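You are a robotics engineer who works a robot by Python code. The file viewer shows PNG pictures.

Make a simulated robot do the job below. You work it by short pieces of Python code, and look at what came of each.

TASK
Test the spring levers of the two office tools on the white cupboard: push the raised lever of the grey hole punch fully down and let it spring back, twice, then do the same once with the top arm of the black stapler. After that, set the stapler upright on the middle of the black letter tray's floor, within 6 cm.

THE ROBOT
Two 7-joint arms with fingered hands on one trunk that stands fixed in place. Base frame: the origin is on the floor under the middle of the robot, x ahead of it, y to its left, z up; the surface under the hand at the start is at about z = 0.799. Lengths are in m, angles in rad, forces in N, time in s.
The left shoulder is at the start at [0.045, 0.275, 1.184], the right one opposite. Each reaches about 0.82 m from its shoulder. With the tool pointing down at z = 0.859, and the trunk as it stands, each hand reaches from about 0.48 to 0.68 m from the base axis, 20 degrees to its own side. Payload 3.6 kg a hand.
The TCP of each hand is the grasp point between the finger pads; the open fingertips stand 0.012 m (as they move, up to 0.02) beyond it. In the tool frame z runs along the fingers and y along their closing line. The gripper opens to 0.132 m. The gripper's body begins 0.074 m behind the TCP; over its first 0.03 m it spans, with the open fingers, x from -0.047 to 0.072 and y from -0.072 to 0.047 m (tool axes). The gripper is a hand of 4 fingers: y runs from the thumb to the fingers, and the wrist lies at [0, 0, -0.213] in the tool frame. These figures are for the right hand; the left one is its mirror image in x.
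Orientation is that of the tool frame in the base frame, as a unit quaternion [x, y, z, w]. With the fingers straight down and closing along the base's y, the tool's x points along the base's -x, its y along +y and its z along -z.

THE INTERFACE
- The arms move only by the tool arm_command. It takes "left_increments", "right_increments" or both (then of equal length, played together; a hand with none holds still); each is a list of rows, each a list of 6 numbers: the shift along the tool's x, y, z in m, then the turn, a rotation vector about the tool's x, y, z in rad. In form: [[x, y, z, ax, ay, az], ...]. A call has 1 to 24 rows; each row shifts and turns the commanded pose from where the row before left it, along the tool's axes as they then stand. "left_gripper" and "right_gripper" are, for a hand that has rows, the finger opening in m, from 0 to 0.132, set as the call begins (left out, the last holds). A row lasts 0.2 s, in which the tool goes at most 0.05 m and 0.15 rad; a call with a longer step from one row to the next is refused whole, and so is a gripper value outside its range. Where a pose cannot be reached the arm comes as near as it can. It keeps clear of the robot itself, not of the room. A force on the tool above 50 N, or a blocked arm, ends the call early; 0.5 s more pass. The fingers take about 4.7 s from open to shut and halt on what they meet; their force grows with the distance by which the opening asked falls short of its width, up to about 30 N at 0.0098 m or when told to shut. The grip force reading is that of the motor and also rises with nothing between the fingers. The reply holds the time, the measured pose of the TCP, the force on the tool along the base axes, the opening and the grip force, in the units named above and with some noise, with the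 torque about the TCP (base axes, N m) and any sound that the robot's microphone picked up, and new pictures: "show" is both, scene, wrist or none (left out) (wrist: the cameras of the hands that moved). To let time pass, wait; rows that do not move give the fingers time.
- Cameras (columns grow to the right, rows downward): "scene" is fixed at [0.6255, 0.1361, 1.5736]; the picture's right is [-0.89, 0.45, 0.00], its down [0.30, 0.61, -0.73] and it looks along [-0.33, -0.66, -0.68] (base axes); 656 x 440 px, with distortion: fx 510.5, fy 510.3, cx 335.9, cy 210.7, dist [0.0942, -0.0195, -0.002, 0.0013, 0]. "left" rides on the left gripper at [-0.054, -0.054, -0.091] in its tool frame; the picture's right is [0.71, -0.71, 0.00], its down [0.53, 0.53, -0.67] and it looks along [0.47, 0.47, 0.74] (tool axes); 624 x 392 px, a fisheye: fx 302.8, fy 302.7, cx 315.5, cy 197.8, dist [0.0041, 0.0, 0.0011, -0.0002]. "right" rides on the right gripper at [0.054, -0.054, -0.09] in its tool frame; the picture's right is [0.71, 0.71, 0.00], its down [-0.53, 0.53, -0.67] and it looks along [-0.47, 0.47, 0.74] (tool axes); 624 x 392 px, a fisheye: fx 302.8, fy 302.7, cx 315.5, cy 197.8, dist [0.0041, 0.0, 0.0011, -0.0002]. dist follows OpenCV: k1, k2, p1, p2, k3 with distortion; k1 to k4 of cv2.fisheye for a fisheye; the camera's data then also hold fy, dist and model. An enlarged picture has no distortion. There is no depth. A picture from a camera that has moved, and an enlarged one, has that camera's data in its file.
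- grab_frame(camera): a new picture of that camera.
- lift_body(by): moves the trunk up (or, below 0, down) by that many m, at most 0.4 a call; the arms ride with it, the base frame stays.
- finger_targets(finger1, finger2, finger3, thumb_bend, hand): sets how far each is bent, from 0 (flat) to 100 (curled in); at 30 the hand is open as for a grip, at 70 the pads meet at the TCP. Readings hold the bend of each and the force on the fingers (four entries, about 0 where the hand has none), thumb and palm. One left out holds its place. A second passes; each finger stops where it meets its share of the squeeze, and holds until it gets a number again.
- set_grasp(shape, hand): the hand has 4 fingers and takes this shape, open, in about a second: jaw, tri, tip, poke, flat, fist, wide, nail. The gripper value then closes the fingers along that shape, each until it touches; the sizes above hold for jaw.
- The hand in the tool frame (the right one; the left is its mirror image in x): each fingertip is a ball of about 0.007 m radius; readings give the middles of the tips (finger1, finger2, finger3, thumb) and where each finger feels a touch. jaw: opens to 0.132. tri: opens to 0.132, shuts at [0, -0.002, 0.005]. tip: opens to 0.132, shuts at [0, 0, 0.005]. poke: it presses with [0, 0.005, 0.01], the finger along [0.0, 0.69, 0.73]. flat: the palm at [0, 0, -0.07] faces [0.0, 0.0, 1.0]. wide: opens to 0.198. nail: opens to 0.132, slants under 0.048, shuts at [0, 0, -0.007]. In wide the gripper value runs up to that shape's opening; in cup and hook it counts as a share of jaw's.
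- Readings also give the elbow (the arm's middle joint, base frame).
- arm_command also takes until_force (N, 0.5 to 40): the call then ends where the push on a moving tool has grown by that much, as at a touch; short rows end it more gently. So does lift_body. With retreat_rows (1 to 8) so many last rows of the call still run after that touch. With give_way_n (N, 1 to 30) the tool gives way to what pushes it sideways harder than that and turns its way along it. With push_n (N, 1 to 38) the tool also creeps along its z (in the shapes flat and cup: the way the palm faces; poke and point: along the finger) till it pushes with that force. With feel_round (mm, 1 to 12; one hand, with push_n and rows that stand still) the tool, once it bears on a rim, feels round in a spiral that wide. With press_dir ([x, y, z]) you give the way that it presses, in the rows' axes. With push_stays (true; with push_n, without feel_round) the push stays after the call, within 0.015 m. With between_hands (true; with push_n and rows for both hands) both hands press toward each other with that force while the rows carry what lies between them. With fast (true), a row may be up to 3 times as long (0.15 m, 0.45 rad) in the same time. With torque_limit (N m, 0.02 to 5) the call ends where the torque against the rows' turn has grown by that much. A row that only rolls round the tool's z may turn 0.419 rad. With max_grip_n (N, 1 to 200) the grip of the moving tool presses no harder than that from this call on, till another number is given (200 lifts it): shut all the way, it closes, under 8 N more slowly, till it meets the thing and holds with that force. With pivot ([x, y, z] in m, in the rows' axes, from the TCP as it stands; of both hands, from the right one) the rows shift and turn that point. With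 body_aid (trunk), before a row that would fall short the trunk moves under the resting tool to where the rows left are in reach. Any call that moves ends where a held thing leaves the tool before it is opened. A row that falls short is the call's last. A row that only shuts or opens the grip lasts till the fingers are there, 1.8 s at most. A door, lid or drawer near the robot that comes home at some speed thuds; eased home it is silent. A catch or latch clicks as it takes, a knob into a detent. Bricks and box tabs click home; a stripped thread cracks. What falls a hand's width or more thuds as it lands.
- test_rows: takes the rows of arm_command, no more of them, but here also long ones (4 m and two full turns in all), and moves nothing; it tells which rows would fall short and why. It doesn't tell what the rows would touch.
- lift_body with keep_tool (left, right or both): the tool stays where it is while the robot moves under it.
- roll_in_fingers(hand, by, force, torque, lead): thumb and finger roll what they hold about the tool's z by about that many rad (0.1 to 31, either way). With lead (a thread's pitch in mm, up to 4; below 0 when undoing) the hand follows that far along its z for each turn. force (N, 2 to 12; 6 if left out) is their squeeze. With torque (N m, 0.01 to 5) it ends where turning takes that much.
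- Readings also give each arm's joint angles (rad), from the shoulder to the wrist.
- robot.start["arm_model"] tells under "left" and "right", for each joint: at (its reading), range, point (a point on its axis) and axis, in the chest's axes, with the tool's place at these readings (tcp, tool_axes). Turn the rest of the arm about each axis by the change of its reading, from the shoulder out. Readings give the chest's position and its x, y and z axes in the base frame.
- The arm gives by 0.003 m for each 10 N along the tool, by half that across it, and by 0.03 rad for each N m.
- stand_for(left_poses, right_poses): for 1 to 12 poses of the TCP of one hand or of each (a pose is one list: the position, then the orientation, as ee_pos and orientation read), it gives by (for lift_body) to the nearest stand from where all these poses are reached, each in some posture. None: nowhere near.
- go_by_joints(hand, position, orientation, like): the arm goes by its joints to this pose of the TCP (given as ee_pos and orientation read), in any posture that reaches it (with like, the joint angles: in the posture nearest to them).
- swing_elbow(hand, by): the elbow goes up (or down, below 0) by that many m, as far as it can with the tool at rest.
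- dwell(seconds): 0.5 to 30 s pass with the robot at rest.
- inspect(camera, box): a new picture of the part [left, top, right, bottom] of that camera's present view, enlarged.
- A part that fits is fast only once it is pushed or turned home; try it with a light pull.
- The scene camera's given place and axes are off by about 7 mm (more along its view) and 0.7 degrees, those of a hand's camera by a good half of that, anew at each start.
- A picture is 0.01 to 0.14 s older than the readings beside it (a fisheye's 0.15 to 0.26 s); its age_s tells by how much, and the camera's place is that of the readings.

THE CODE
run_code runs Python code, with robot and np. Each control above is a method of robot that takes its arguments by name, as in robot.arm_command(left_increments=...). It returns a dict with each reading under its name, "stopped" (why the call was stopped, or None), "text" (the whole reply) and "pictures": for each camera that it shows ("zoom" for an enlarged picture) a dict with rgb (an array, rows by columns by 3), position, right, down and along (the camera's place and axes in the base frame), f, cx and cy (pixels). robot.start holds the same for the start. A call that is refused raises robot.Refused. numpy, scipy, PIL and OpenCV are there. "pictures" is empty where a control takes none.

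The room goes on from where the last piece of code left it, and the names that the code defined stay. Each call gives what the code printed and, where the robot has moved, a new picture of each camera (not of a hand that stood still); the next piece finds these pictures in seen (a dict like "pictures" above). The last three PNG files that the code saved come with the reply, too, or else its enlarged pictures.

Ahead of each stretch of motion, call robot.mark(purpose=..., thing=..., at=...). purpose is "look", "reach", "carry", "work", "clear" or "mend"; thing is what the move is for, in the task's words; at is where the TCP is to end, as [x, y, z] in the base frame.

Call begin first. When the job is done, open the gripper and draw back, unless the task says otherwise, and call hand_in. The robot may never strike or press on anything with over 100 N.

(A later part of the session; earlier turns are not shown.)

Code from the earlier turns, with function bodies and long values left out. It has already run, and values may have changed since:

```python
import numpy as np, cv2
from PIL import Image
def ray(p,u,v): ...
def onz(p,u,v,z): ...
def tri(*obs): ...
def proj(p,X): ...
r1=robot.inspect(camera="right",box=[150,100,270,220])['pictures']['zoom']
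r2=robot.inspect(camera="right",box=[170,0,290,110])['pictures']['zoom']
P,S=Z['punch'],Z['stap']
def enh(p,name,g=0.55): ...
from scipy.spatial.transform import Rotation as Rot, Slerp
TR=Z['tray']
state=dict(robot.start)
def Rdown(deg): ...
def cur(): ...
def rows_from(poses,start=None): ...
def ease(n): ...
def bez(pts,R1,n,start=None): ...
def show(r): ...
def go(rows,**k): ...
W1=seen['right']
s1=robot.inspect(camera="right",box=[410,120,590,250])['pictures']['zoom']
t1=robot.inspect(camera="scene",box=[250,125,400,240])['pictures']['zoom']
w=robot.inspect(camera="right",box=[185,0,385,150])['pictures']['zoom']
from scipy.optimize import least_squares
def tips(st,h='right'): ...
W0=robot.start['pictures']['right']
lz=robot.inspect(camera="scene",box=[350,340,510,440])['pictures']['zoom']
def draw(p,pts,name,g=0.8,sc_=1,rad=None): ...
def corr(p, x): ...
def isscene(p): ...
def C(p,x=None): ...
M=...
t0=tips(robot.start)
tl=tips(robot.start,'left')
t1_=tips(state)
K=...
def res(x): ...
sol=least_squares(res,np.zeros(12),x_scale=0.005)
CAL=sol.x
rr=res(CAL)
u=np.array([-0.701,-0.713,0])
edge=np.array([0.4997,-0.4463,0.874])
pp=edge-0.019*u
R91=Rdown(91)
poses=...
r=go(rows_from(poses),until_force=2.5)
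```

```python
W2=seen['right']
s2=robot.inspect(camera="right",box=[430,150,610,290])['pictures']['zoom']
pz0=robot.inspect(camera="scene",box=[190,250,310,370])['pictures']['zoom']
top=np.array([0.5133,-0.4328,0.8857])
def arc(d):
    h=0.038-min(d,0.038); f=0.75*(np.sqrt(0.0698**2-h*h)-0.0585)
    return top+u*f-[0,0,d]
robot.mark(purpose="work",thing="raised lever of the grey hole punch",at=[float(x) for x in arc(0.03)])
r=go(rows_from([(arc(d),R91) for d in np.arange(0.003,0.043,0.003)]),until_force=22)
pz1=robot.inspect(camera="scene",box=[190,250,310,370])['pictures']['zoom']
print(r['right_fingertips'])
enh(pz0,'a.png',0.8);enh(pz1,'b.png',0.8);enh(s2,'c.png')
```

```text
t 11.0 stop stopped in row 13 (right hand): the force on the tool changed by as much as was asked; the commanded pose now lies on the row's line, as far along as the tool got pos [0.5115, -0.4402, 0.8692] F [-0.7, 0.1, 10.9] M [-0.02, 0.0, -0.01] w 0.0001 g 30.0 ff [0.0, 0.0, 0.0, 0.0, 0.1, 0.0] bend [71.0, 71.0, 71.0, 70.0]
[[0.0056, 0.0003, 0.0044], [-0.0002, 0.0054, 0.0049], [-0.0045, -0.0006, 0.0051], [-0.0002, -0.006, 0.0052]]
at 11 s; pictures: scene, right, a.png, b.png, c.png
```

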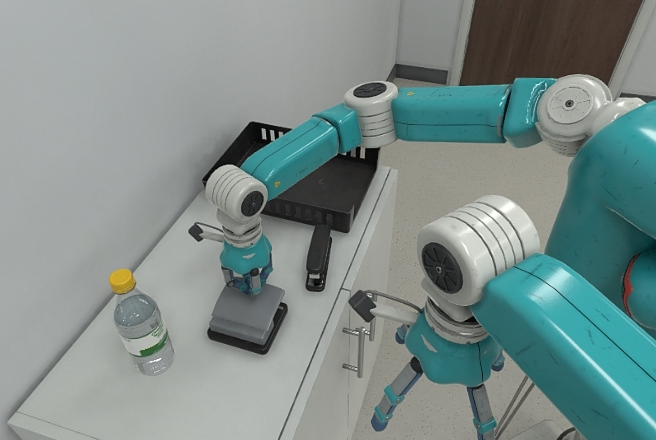

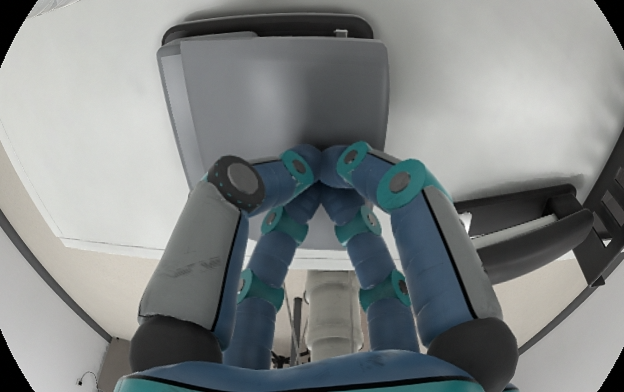

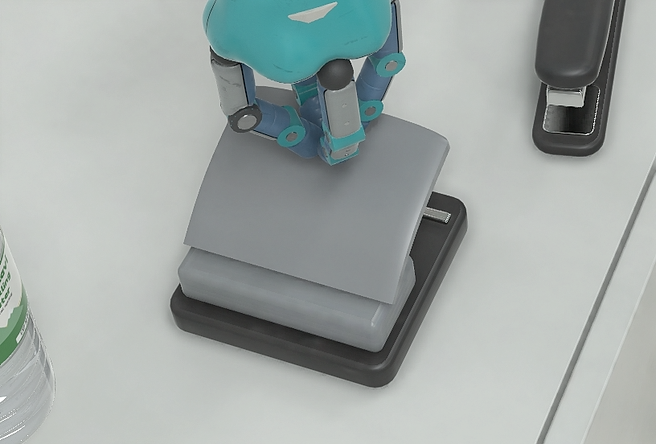

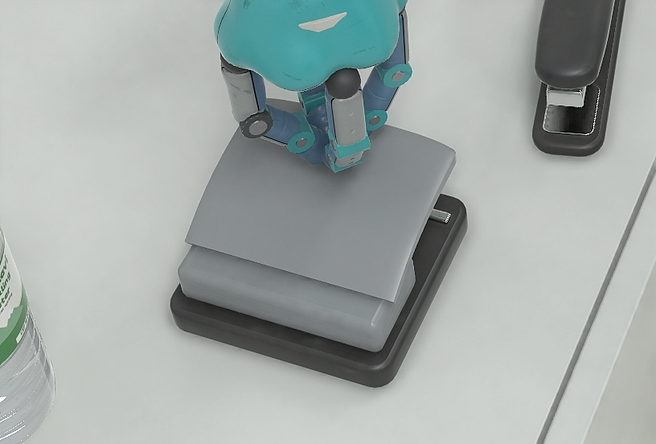

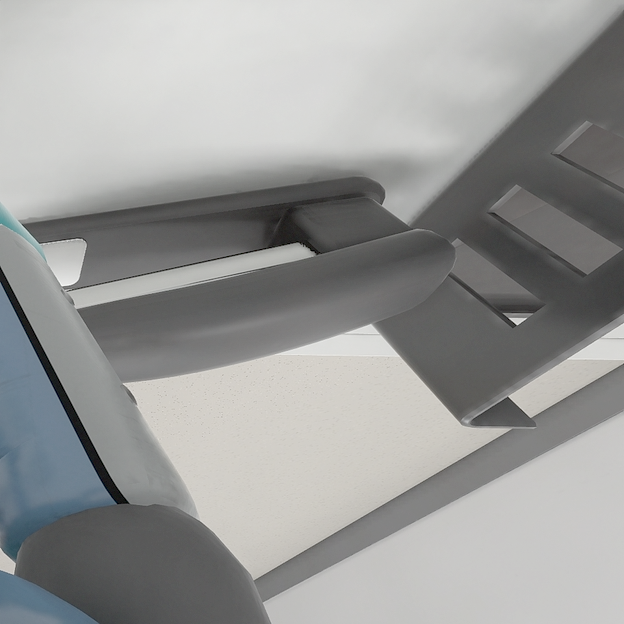

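```python
print(state['chest position'],state['chest axes'],state['left_ee_pos'])
log=[];pics=[]
for i in range(4):
    r=go([[0,0,0.005,0,0,0]])
    log.append((r['right_ee_pos'][2],r['right_wrist_force'][2]))
    pics.append(robot.inspect(camera="scene",box=[190,250,310,370])['pictures']['zoom'])
    print(np.mean(r['right_fingertips'],0))
    if r['right_wrist_force'][2]>25: break
print(log)
Image.fromarray(np.hstack([cv2.resize(p['rgb'][110:320,360:490],None,fx=2,fy=2,interpolation=cv2.INTER_CUBIC) for p in [pz0,pz1]+pics])).save('a.png')
```

```text
[0.0045, 0.0001, 1.1607] [[0.9997, -0.0001, -0.0242], [0.0, 1.0, -0.0007], [0.0242, 0.0007, 0.9997]] [0.4152, -0.0513, 1.0722]
t 11.8 stop None pos [0.51, -0.4405, 0.8662] F [-2.3, -1.0, 15.0] M [0.0, 0.07, 0.01] w 0.0001 g 30.3 ff [0.1, 0.0, 0.0, 0.0, 0.0, 0.1] bend [71.0, 71.0, 71.0, 71.0]
[-0.0001 -0.0004  0.0042]
t 12.3 stop None pos [0.5112, -0.4406, 0.8649] F [-5.7, -1.5, 21.9] M [0.01, 0.11, 0.01] w 0.0001 g 29.6 ff [0.0, 0.0, 0.0, 0.0, 0.1, 0.0] bend [71.0, 71.0, 71.0, 71.0]
[-0.0001 -0.      0.0042]
t 12.8 stop None pos [0.5113, -0.4406, 0.8648] F [-8.1, -0.7, 31.6] M [0.02, 0.12, -0.02] w 0.0001 g 29.9 ff [0.0, 0.1, 0.1, 0.1, 0.1, 0.0] bend [71.0, 71.0, 71.0, 71.0]
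[-0.0001 -0.      0.0042]
[(0.8662, 15.0), (0.8649, 21.9), (0.8648, 31.6)]
at 13 s; pictures: scene, right, a.png
```

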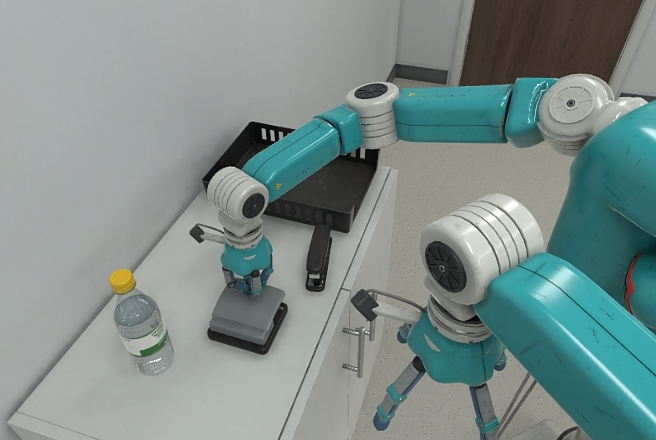

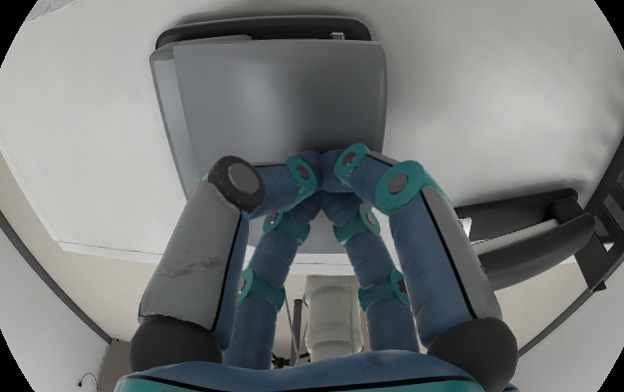

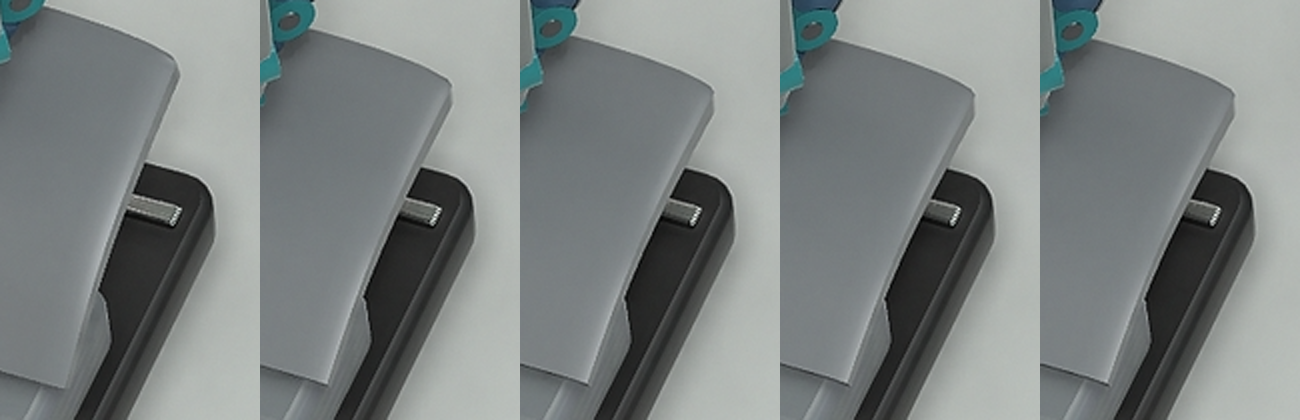

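```python
def cmd(d): return arc(d)-[0,0,0.00052*(1+700*d)]
clear=top+[0,0,0.007]
robot.mark(purpose="work",thing="raised lever of the grey hole punch",at=[float(x) for x in clear])
c0=np.array([0.5078,-0.4385,0.8484])
r=go(rows_from([(cmd(d),R91) for d in (0.02,0.013,0.006,0.0)]+[(clear,R91),(clear,R91)],start=(c0,R91)))
pz2=robot.inspect(camera="scene",box=[190,250,310,370])['pictures']['zoom']
Image.fromarray(np.hstack([pz0['rgb'][:,130:520],pz2['rgb'][:,130:520]])).save('a.png')
```

```text
t 14.5 stop None pos [0.5167, -0.4347, 0.8914] F [-0.3, -0.6, -0.2] M [0.0, 0.0, 0.02] w 0.0006 g 2.5 ff [0.1, 0.0, 0.0, 0.1, 0.1, 0.0] bend [71.0, 71.0, 71.0, 69.0]
at 14 s; pictures: scene, right, left, a.png
```

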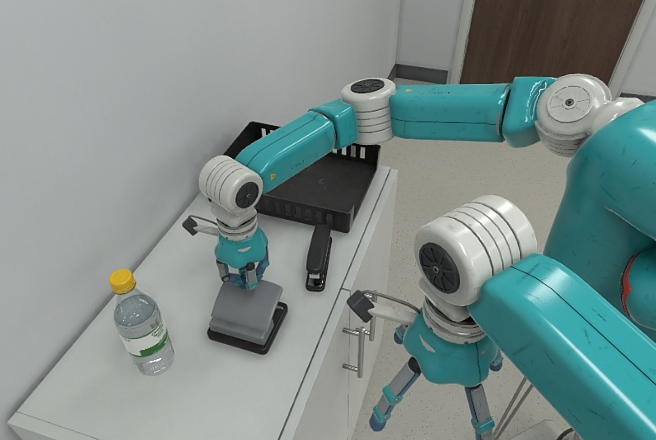

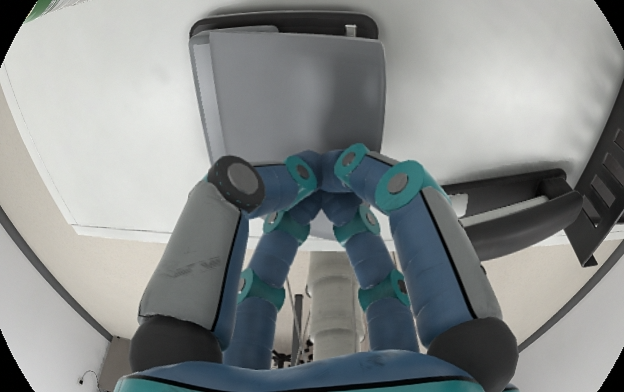

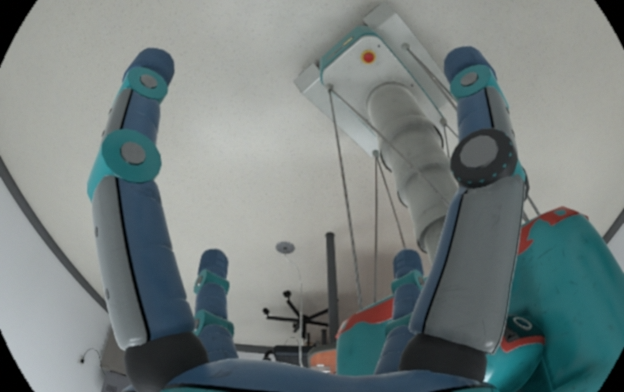

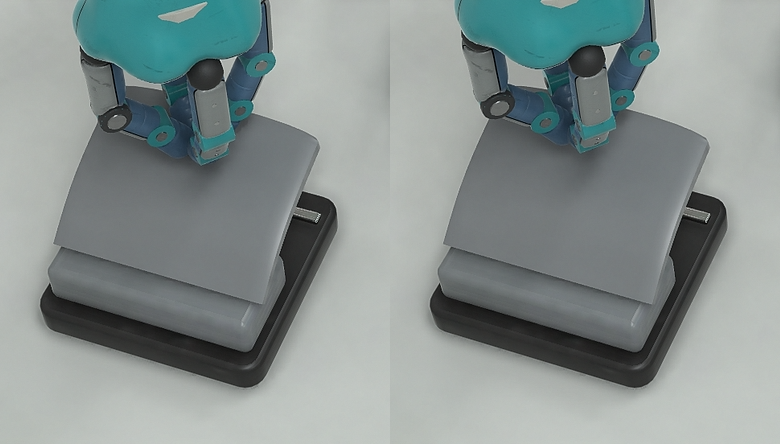

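```python
robot.mark(purpose="work",thing="raised lever of the grey hole punch",at=[0.509,-0.439,0.865])
bot=np.array([0.5068,-0.4380,0.8495])
r=go(rows_from([(cmd(d),R91) for d in (0.0,0.004,0.008,0.012,0.016,0.019)]+[((cmd(0.019)+bot)/2,R91),(bot,R91),(bot,R91)]))
pz3=robot.inspect(camera="scene",box=[190,250,310,370])['pictures']['zoom']
Image.fromarray(np.hstack([pics[-1]['rgb'][:,130:520],pz3['rgb'][:,130:520]])).save('a.png')
```

```text
t 16.5 stop None pos [0.5084, -0.4377, 0.8632] F [2.1, -1.7, 24.1] M [0.0, -0.05, -0.03] w 0.0043 g 30.0 ff [0.0, 0.0, 0.1, 0.0, 0.0, 0.0] bend [72.0, 71.0, 72.0, 68.0]
at 17 s; pictures: scene, right, a.png
```

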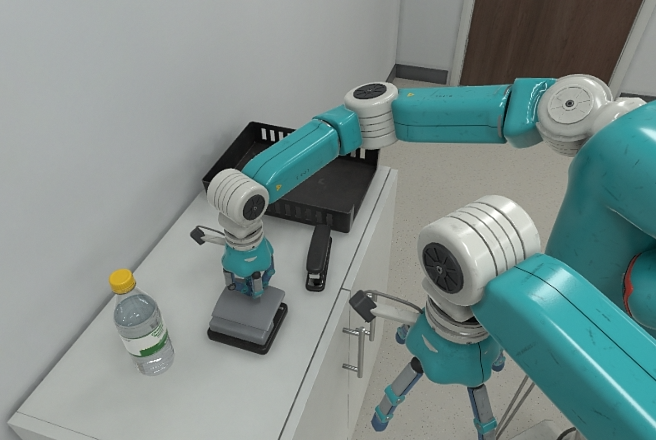

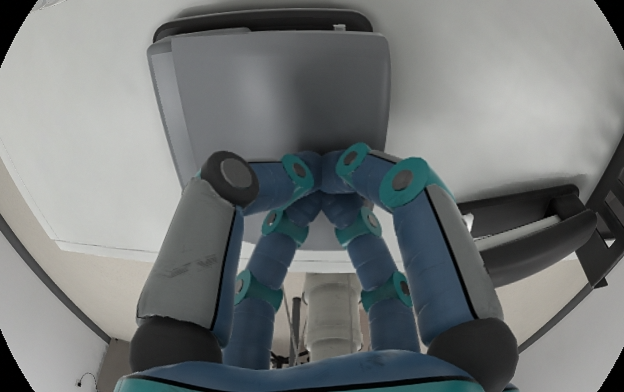

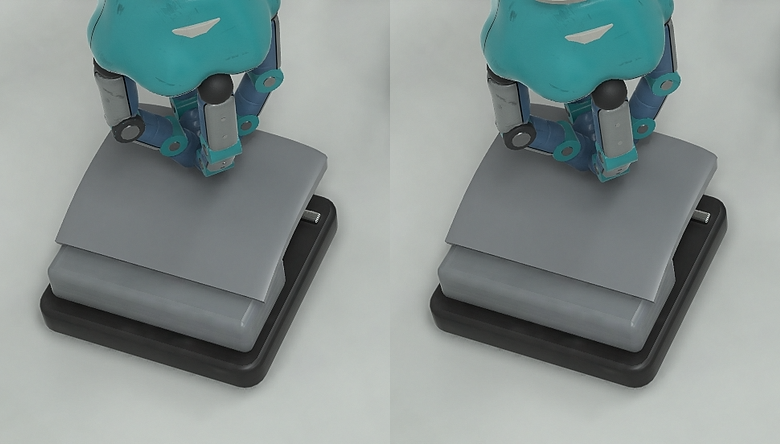

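```python
def shift(a,b,box):
    l,t,r_,b_=box
    A=cv2.cvtColor(a['rgb'],cv2.COLOR_RGB2GRAY).astype(np.float32);B=cv2.cvtColor(b['rgb'],cv2.COLOR_RGB2GRAY).astype(np.float32)
    A=cv2.resize(A,None,fx=4,fy=4,interpolation=cv2.INTER_CUBIC);B=cv2.resize(B,None,fx=4,fy=4,interpolation=cv2.INTER_CUBIC)
    m=cv2.matchTemplate(B[4*(t-25):4*(b_+25),4*(l-25):4*(r_+25)],A[4*t:4*b_,4*l:4*r_],cv2.TM_CCOEFF_NORMED)
    return (np.array(cv2.minMaxLoc(m)[3])-100)/4
print([shift(pics[-1],p,(425,135,470,180)) for p in [pz0,pz1]+pics+[pz2,pz3]])
ax=np.array([0.541,0.841,0]);ax/=np.linalg.norm(ax);nn=np.array([ax[1],-ax[0],0])
def SP(a_,n_,z): return a_*ax+n_*nn+np.array([0,0,z])
def rect(p,fn,W,H):
    U,V=np.meshgrid(np.arange(W),np.arange(H));X=fn(U[...,None].astype(float),V[...,None].astype(float))-p['position']
    zc=X@p['along'];mx=p['cx']+p['f']*(X@p['right'])/zc;my=p['cy']+p['f']*(X@p['down'])/zc
    return cv2.remap((255*(p['rgb']/255.)**0.55).astype(np.uint8),mx.astype(np.float32),my.astype(np.float32),cv2.INTER_LINEAR)
ims=[]
for p,n_ in ((s2,0.5645),(s2,0.582),(s1,0.582)):
    im=rect(C(p),lambda U,V:(-0.32+U/5000)*ax+n_*nn+(0.88-V/5000)*np.array([0,0,1]),950,450)
    for k in range(0,950,100): cv2.line(im,(k,0),(k,450),(255,255,0),1);cv2.putText(im,'%.2f'%(-0.32+k/5000),(k+2,12),0,0.4,(255,0,0))
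    for k in range(0,450,50): cv2.line(im,(0,k),(950,k),(0,255,255),1);cv2.putText(im,'%.2f'%(0.88-k/5000),(2,k-2),0,0.4,(255,0,0))
    ims.append(im)
Image.fromarray(np.vstack(ims)).save('a.png')
for nm,q,z in [('base front L',(263,362),0.808),('base front R',(349,368),0.806),('base front',(305,385),0.801),('base rear R',(381,150),0.81),('top L',(266,275),0.853),('top R',(345,280),0.853),('top rear L',(305,96),0.845),('top rear R',(376,100),0.845),('mid L',(281,180),0.852),('mid R',(364,190),0.85)]:
    X=onz(C(S),*q,z);print(nm,X,round(X@ax,4),round(X@nn,4))
for nm,q,z in [('L',(122,0),0.855),('R',(312,0),0.85),('L',(215,240),0.857),('R',(385,230),0.852),('L',(325,500),0.857),('R',(458,480),0.853)]:
    X=onz(C(r2),*q,z);print(nm,X,round(X@ax,4),round(X@nn,4))
```

```text
[array([ -8.25, -16.25]), array([-1.25, -4.75]), array([-0.25, -1.5 ]), array([0., 0.]), array([0., 0.]), array([ -8.25, -16.  ]), array([-0.25,  0.  ])]
base front L [ 0.4066 -0.4442  0.808 ] -0.1536 0.5823
base front R [ 0.3743 -0.4261  0.806 ] -0.1559 0.5453
base front [ 0.3936 -0.4299  0.801 ] -0.1486 0.5636
base rear R [ 0.3057 -0.5344  0.81  ] -0.284 0.5462
top L [ 0.3997 -0.4518  0.853 ] -0.1638 0.5806
top R [ 0.3712 -0.4344  0.853 ] -0.1645 0.5472
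top rear L [ 0.3365 -0.5503  0.845 ] -0.2808 0.5808
top rear R [ 0.3085 -0.5332  0.845 ] -0.2816 0.5479
mid L [ 0.371  -0.5003  0.852 ] -0.22 0.5826
mid R [ 0.3402 -0.4802  0.85  ] -0.2198 0.5459
L [ 0.3477 -0.5282  0.855 ] -0.2561 0.5782
R [ 0.3236 -0.5039  0.85  ] -0.2487 0.5448
L [ 0.3698 -0.4964  0.857 ] -0.2174 0.5795
R [ 0.3447 -0.4727  0.852 ] -0.211 0.5456
L [ 0.3998 -0.4511  0.857 ] -0.1631 0.5803
R [ 0.375  -0.4311  0.853 ] -0.1597 0.5487
at 17 s; pictures: a.png
```

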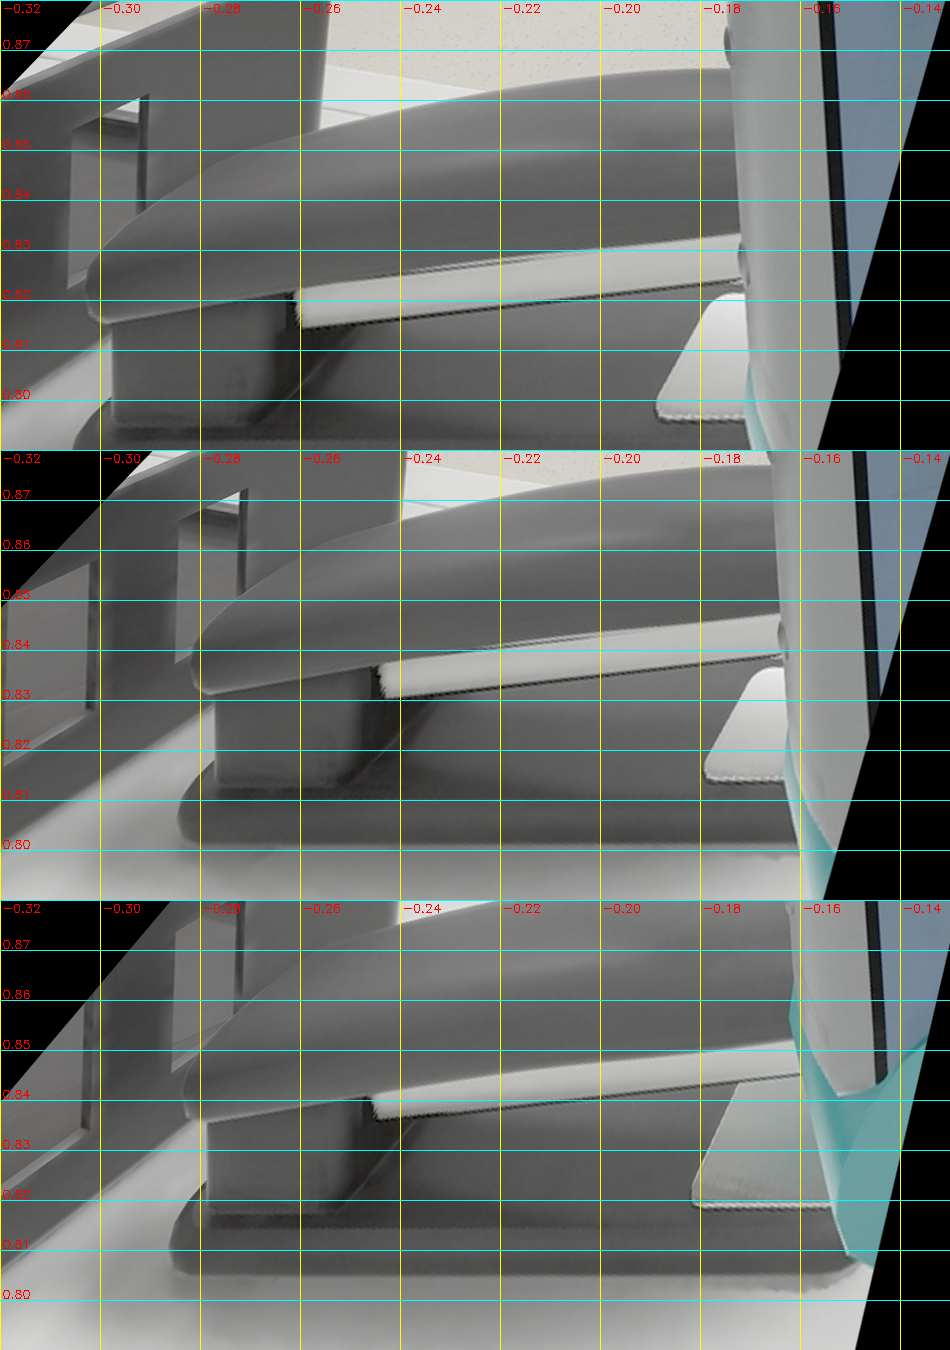

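```python
R102=Rdown(102.2)
robot.mark(purpose="work",thing="raised lever of the grey hole punch",at=[float(x) for x in top+[0,0,0.012]])
r=go(rows_from([(cmd(d),R91) for d in (0.019,0.012,0.005)]+[(top+[0,0,0.002],R91),(top+[0,0,0.012],R91)],start=(bot,R91)))
sa=SP(-0.173,0.5635,0.893)
robot.mark(purpose="reach",thing="top arm of the black stapler",at=[float(x) for x in sa])
r=go(rows_from(bez([top+[-0.01,0,0.045],sa+[0.01,0,0.04],sa],R102,9))+[[0]*6])
pz4=robot.inspect(camera="scene",box=[190,250,310,370])['pictures']['zoom']
print('lever',shift(P,pz4,(425,125,470,170)),'base',shift(P,pz4,(350,350,410,400)))
sz0=robot.inspect(camera="scene",box=[270,205,370,305])['pictures']['zoom']
enh(sz0,'a.png')
```

```text
t 17.6 stop stopped in row 5 (right hand): the held thing left the tool; the commanded pose is now the measured one pos [0.5117, -0.4326, 0.8882] F [0.4, 0.0, -0.1] M [0.0, -0.02, -0.02] w 0.0 g 30.1 ff [0.0, 0.0, 0.0, 0.1, 0.0, 0.0] bend [71.0, 71.0, 71.0, 70.0]
t 19.8 stop None pos [0.381, -0.4516, 0.8928] F [0.3, -0.4, 0.5] M [-0.01, -0.04, 0.0] w 0.0022 g 3.3 ff [0.1, 0.0, 0.0, 0.0, 0.0, 0.1] bend [70.0, 69.0, 70.0, 69.0]
lever [-0.25  0.  ] base [-0.25  0.25]
at 20 s; pictures: scene, right, a.png
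```

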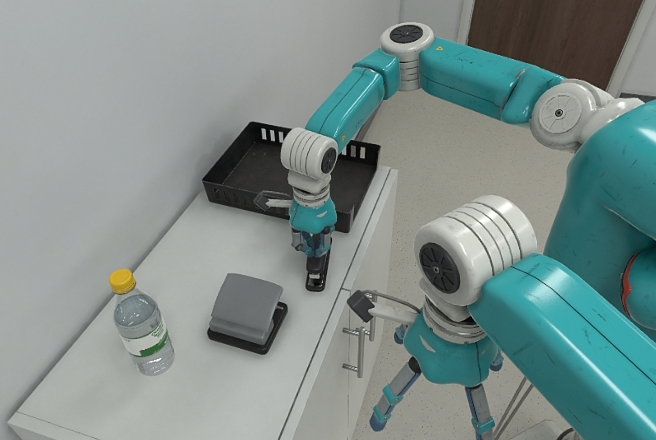

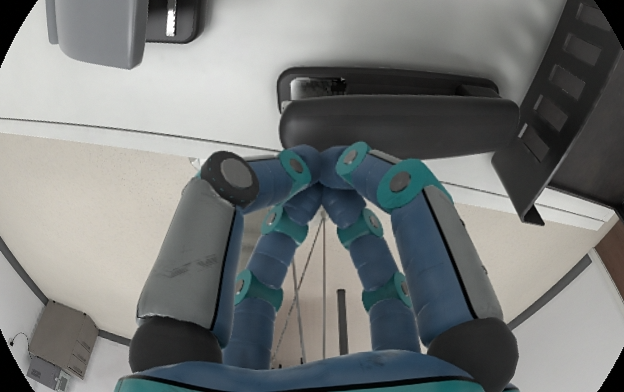

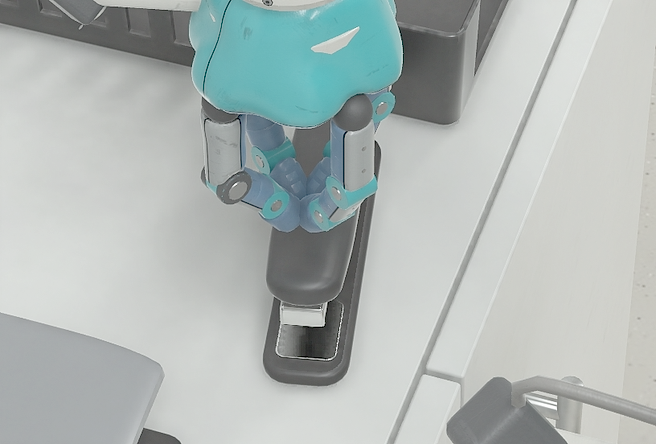

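```python
W3=seen['right']
s3=robot.inspect(camera="right",box=[260,40,540,200])['pictures']['zoom']
pts=[SP(a_,0.5635,0.864) for a_ in (-0.153,-0.173,-0.2)]+[SP(a_,0.5815,0.801) for a_ in (-0.15,-0.2,-0.25,-0.286)]+[tips(state).mean(0)]
draw(C(s3),pts,'a.png',0.55,sc_=2);draw(C(sz0),pts,'b.png',0.55,sc_=2)
```

```text
at 20 s; pictures: a.png, b.png
```

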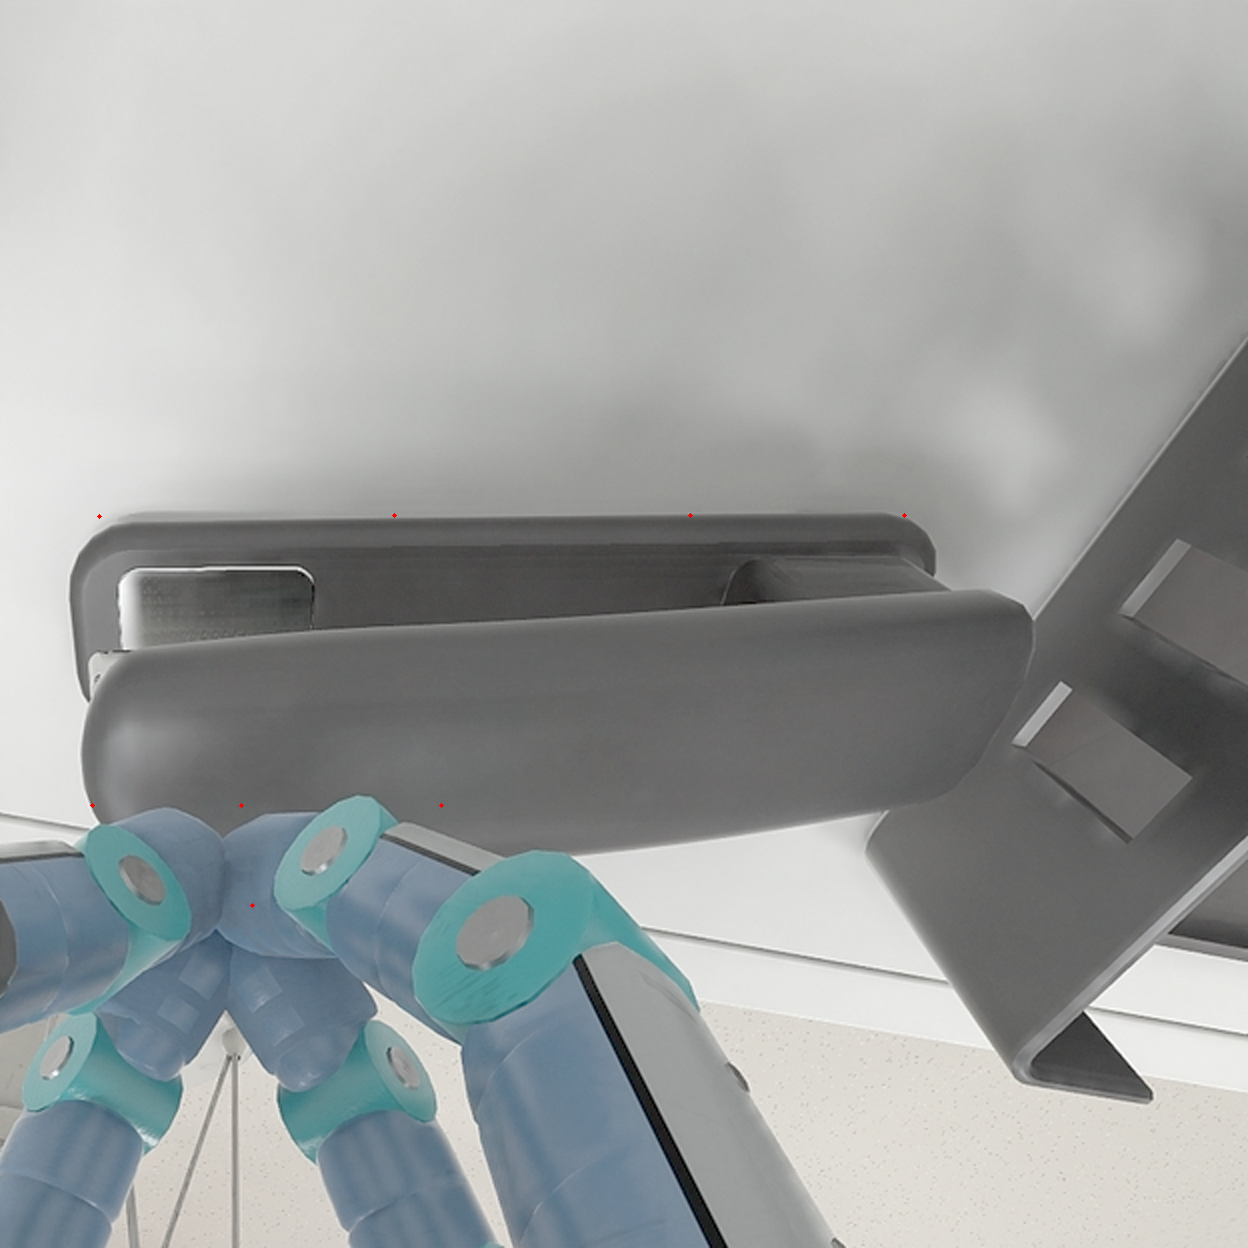

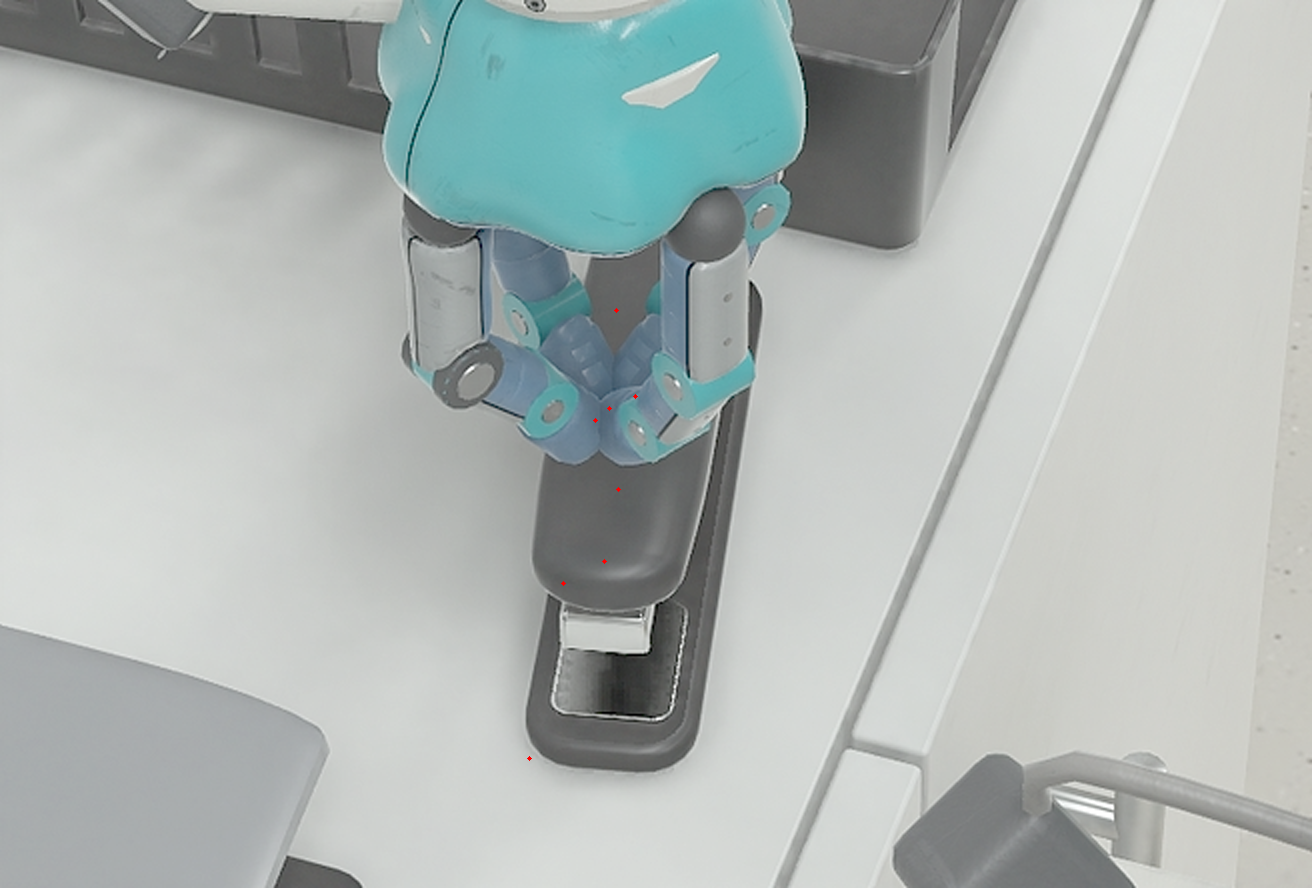

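```python
def scmd(z):
    d=max(0,0.876-z); return SP(-0.1725+0.003*min(d/0.025,1),0.5635,z)-[0.001*min(d/0.035,1),0,0]
robot.mark(purpose="work",thing="top arm of the black stapler",at=[float(x) for x in scmd(0.856)])
zs=[0.887,0.880,0.875,0.870,0.865,0.860,0.856,0.852]
r=go(rows_from([(scmd(z),R102) for z in zs]));zc=zs[-1]
log=[(zc,r['right_ee_pos'][2],r['right_wrist_force'][2])];sp=[robot.inspect(camera="scene",box=[270,205,370,305])['pictures']['zoom']]
for i in range(5):
    F=np.array(r['right_wrist_force'])
    if F[2]>25 or r['stopped'] or abs(F@nn)>0.25*F[2]+1: break
    r=go(rows_from([(scmd(zc-0.004),R102)],start=(scmd(zc),R102)));zc-=0.004
    log.append((zc,r['right_ee_pos'][2],r['right_wrist_force'][2]));sp.append(robot.inspect(camera="scene",box=[270,205,370,305])['pictures']['zoom'])
print(log);print(r['text'][-300:])
Image.fromarray(np.hstack([cv2.resize((255*(p['rgb'][190:400,250:380]/255.)**0.55).astype(np.uint8),None,fx=2,fy=2,interpolation=cv2.INTER_CUBIC) for p in [sz0]+sp])).save('a.png')
```

```text
t 21.7 stop None pos [0.3838, -0.4457, 0.8551] F [0.4, 1.8, 5.6] M [0.0, 0.02, -0.01] w 0.0022 g 2.9 ff [0.0, 7.6, 0.0, 0.0, 0.1, 0.0] bend [70.0, 70.0, 70.0, 69.0]
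t 22.2 stop None pos [0.3821, -0.4454, 0.854] F [-1.5, -0.7, 13.1] M [-0.05, 0.05, 0.0] w 0.0036 g 2.8 ff [11.9, 11.3, 0.0, 0.0, 0.0, 0.0] bend [71.0, 70.0, 70.0, 69.0]
t 22.9 stop None pos [0.3828, -0.4462, 0.8527] F [-1.8, -1.0, 19.8] M [-0.12, 0.1, -0.07] w 0.0042 g 3.2 ff [16.4, 14.8, 0.0, 0.0, 0.0, 0.0] bend [71.0, 70.0, 70.0, 69.0]
t 23.5 stop None pos [0.3824, -0.4458, 0.852] F [-1.1, -1.7, 25.6] M [-0.12, 0.13, -0.03] w 0.0061 g 2.8 ff [17.3, 13.8, 11.5, 0.0, 0.1, 0.1] bend [71.0, 71.0, 70.0, 68.0]
[(0.852, 0.8551, 5.6), (0.848, 0.854, 13.1), (0.844, 0.8527, 19.8), (0.84, 0.852, 25.6)]
.909, -1.752, 1.37, 0.379]
right_elbow: [0.133, -0.5773, 1.1272]
right joints allow a turn about the tool's z of: [2.618, -3.316]
trunk travel left (down, up): [-0.438, 0.238]
chest position: [0.0036, 0.0011, 1.1604]
chest axes: [[0.9997, 0.0, -0.0235], [0.0, 1.0, -0.0013], [0.0235, 0.0013, 0.9997]]
at 24 s; pictures: scene, right, a.png
```

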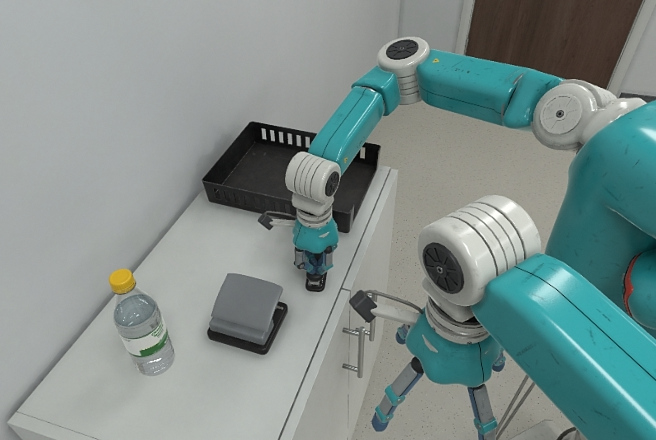

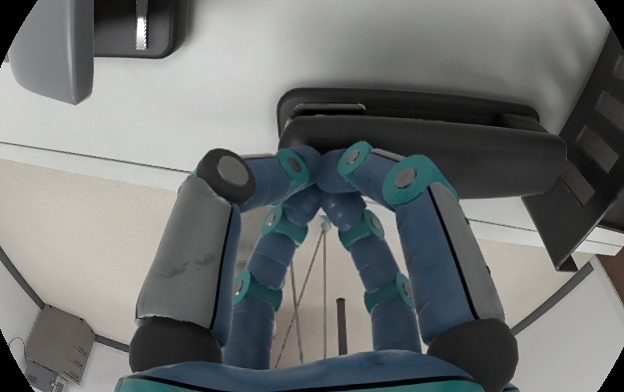

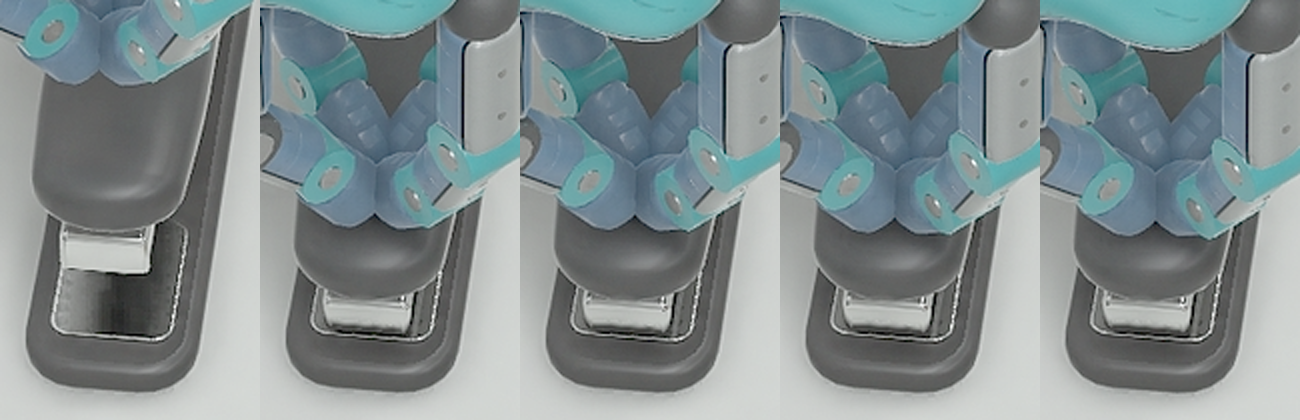

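```python
robot.mark(purpose="work",thing="top arm of the black stapler",at=[float(x) for x in scmd(0.893)])
r=go(rows_from([(scmd(z),R102) for z in (0.848,0.858,0.868,0.878,0.887,0.893)],start=(scmd(zc),R102)))
sz1=robot.inspect(camera="scene",box=[270,205,370,305])['pictures']['zoom']
print('nose',shift(S,sz1,(275,290,335,330)),'base',shift(S,sz1,(258,345,355,392)))
Image.fromarray(np.hstack([(255*(p['rgb'][100:420,200:440]/255.)**0.55).astype(np.uint8) for p in (sz0,sz1)])).save('a.png')
if r['right_ee_pos'][2]>0.889 and np.abs(shift(S,sz1,(258,345,355,392))).max()<5:
    G=SP(-0.222,0.5635,0.854)
    robot.mark(purpose="reach",thing="black stapler",at=[float(x) for x in G])
    n=19;poses=[]
    for i in range(1,n+1):
        s=min(i/14,1);s=0.5-0.5*np.cos(np.pi*s);q=max(0,(i-11)/8);q=0.5-0.5*np.cos(np.pi*q)
        poses.append((SP(-0.1725+s*(-0.222+0.1725),0.5635,0.893+q*(0.854-0.893)),R102))
    r=go(rows_from(poses),right_gripper=0.10)
    print(tips(r),[(round(x@ax,4),round(x@nn,4)) for x in tips(r)])
    enh(robot.inspect(camera="scene",box=[270,205,370,305])['pictures']['zoom'],'b.png')
```

```text
t 25.1 stop stopped in row 5 (right hand): the held thing left the tool; the commanded pose is now the measured one pos [0.3805, -0.4485, 0.8822] F [-0.1, -0.8, 0.4] M [0.0, 0.02, 0.03] w 0.0001 g 30.0 ff [0.0, 0.0, 0.0, 0.1, 0.0, 0.0] bend [72.0, 71.0, 71.0, 70.0]
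nose [-0.25  0.  ] base [-0.25  0.  ]
at 25 s; pictures: scene, right, a.png
```

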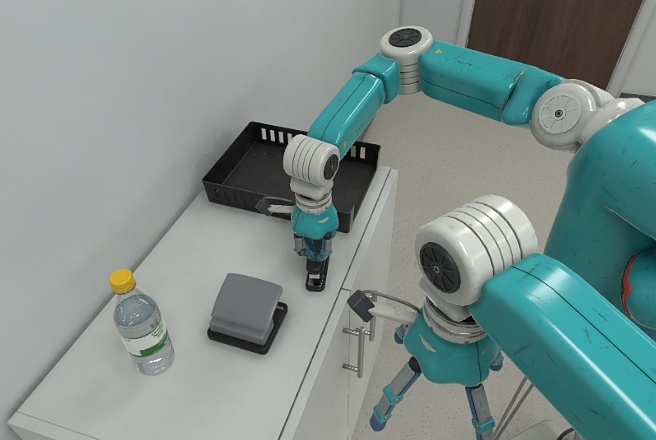

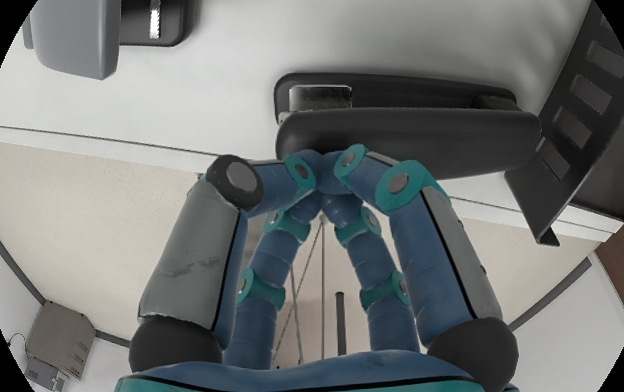

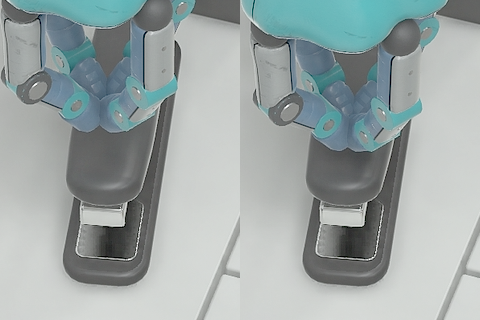

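```python
G=SP(-0.222,0.5635,0.854)
robot.mark(purpose="reach",thing="black stapler",at=[float(x) for x in G])
n=19;poses=[]
cs=lambda t:0.5-0.5*np.cos(np.pi*min(max(t,0),1))
for i in range(1,n+1):
    z=0.8822+0.011*np.sin(np.pi/2*min(i/4,1))+cs((i-11)/8)*(0.854-0.8932)
    poses.append((SP(-0.1715+cs(i/14)*(-0.222+0.1715),0.5635,z),R102))
r=go(rows_from(poses),right_gripper=0.10)
print(tips(r),[(round(x@ax,4),round(x@nn,4)) for x in tips(r)])
enh(robot.inspect(camera="scene",box=[270,205,370,305])['pictures']['zoom'],'b.png')
```

```text
t 29.1 stop None pos [0.3547, -0.4905, 0.8557] F [-0.4, 0.0, 0.6] M [-0.02, 0.0, 0.01] w 0.1014 g 0.0 ff [0.0, 0.0, 0.0, 0.0, 0.1, 0.1] bend [39.0, 40.0, 40.0, 39.0]
[[ 0.3669 -0.546   0.8502]
 [ 0.2998 -0.5022  0.8503]
 [ 0.3431 -0.4347  0.8498]
 [ 0.41   -0.4792  0.8504]] [(np.float64(-0.2607), np.float64(0.6039)), (np.float64(-0.2602), np.float64(0.5239)), (np.float64(-0.18), np.float64(0.5237)), (np.float64(-0.1812), np.float64(0.604))]
at 29 s; pictures: scene, right, b.png
```

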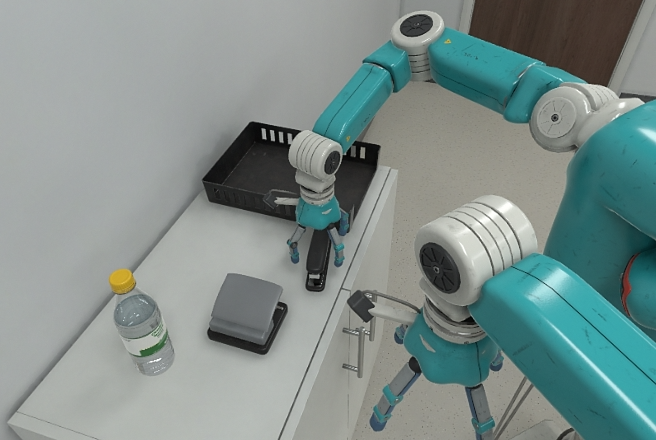

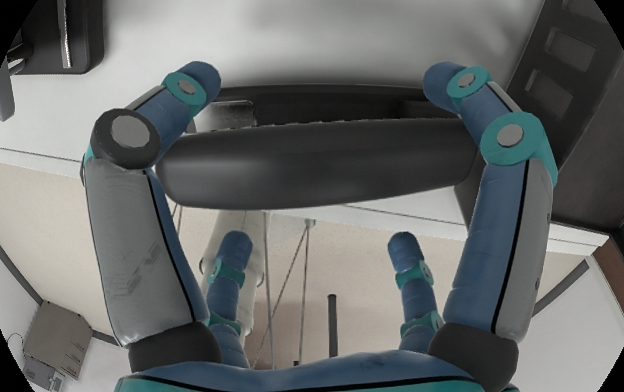

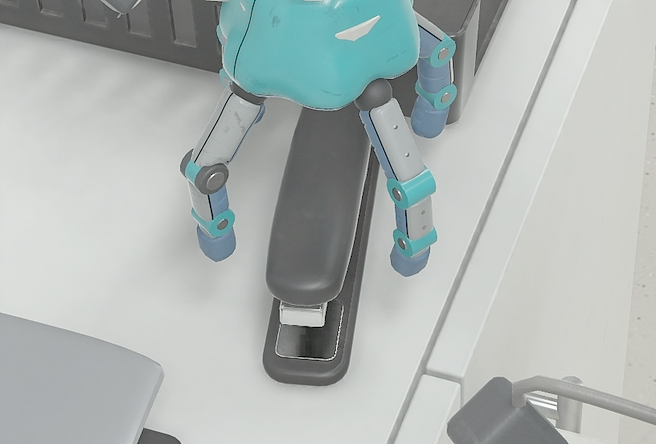

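```python
s4=robot.inspect(camera="right",box=[150,70,490,220])['pictures']['zoom']
ims=[]
for p,n_ in ((s4,0.5815),(s3,0.5815)):
    im=rect(C(p),lambda U,V:(-0.32+U/5000)*ax+n_*nn+(0.88-V/5000)*np.array([0,0,1]),950,450)
    for k in range(0,950,100): cv2.line(im,(k,0),(k,450),(255,255,0),1);cv2.putText(im,'%.2f'%(-0.32+k/5000),(k+2,12),0,0.4,(255,0,0))
    for k in range(0,450,50): cv2.line(im,(0,k),(950,k),(0,255,255),1);cv2.putText(im,'%.2f'%(0.88-k/5000),(2,k-2),0,0.4,(255,0,0))
    ims.append(im)
Image.fromarray(np.vstack(ims)).save('a.png')
```

```text
at 29 s; pictures: a.png
```

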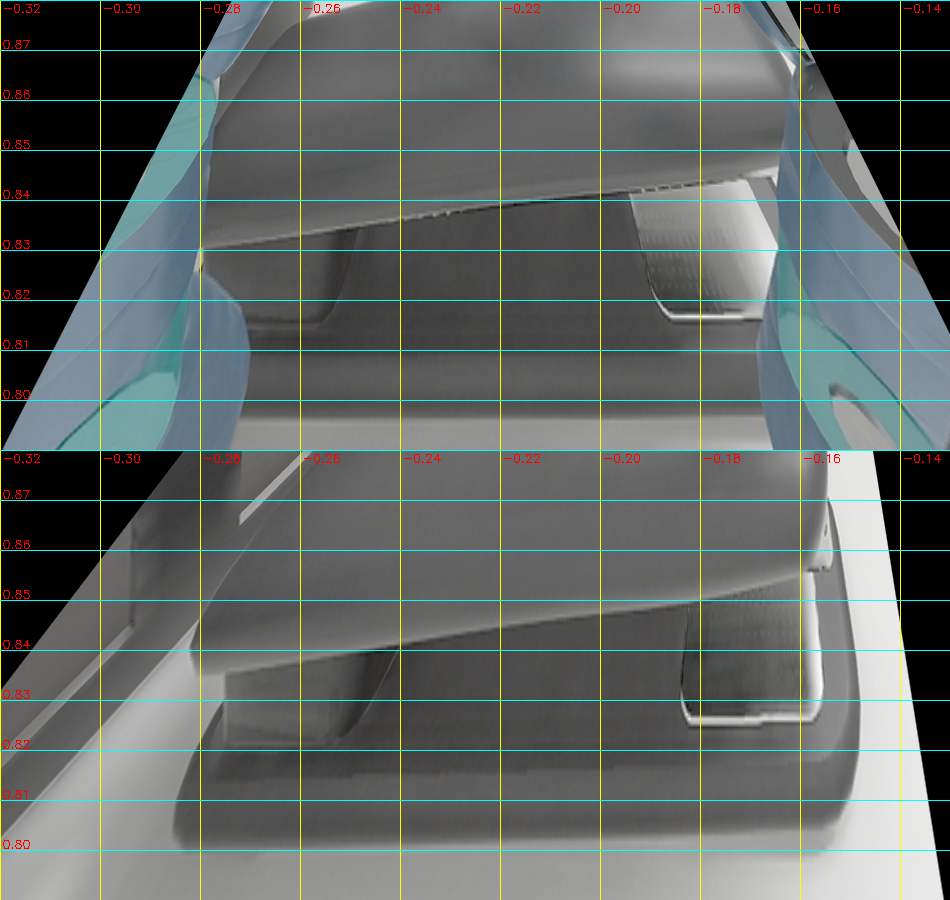

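```python
G=SP(-0.222,0.5635,0.847)
robot.mark(purpose="reach",thing="black stapler",at=[float(x) for x in G])
r=go([[0,0,0.003,0,0,0],[0,0,0.0025,0,0,0],[0,0,0.0015,0,0,0]]+[[0]*6]*8,right_gripper=0.0,max_grip_n=20)
print(tips(r),[(round(x@ax,4),round(x@nn,4)) for x in tips(r)])
print(r['text'][r['text'].find('right_ee'):])
g0=robot.inspect(camera="scene",box=[270,205,370,305])['pictures']['zoom'];enh(g0,'b.png')
```

```text
t 31.8 stop None pos [0.3536, -0.4919, 0.847] F [-0.8, -1.8, 0.2] M [-0.15, 0.06, 0.05] w 0.0498 g 20.4 ff [14.8, 14.1, 11.2, 0.0, 11.2, 0.0] bend [55.0, 57.0, 58.0, 54.0]
[[ 0.3612 -0.5229  0.8424]
 [ 0.3252 -0.4984  0.8431]
 [ 0.348  -0.4646  0.8435]
 [ 0.3831 -0.4854  0.8428]] [(np.float64(-0.2444), np.float64(0.5866)), (np.float64(-0.2432), np.float64(0.5431)), (np.float64(-0.2025), np.float64(0.544)), (np.float64(-0.201), np.float64(0.5848))]
right_ee_pos: [0.3536, -0.4919, 0.847]
right_orientation: [0.779, -0.628, 0.0, 0.0]
right_wrist_force: [-0.8, -1.8, 0.2]
right_mean force: [-0.06, -0.21, 0.32]
right_moment: [-0.15, 0.06, 0.05]
right_width: 0.0498
right_gripper_force: 20.4
right_shape: jaw
right_bend: [55.0, 57.0, 58.0, 54.0]
right_finger forces: [14.8, 14.1, 11.2, 0.0, 11.2, 0.0]
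right_fingertips: [[0.0319, -0.0008, 0.0046], [0.0003, 0.0291, 0.0039], [-0.0279, -0.0003, 0.0035], [-0.0001, -0.0302, 0.0042]]
right_touch: [[0.0289, 0.0029, 0.0046], [0.0029, 0.0263, 0.0037], [-0.0253, -0.0016, 0.0007], [-0.0018, -0.0292, 0.0007]]
right_joint angles: [0.408, 1.56, -0.705, 1.904, -1.676, 1.248, 0.257]
right_elbow: [0.0973, -0.5879, 1.1551]
right joints allow a turn about the tool's z of: [2.793, -3.142]
trunk travel left (down, up): [-0.438, 0.238]
chest position: [0.0052, -0.0, 1.1595]
chest axes: [[0.9997, 0.0, -0.0254], [0.0, 1.0, 0.0003], [0.0254, -0.0003, 0.9997]]
at 32 s; pictures: scene, right, b.png
```

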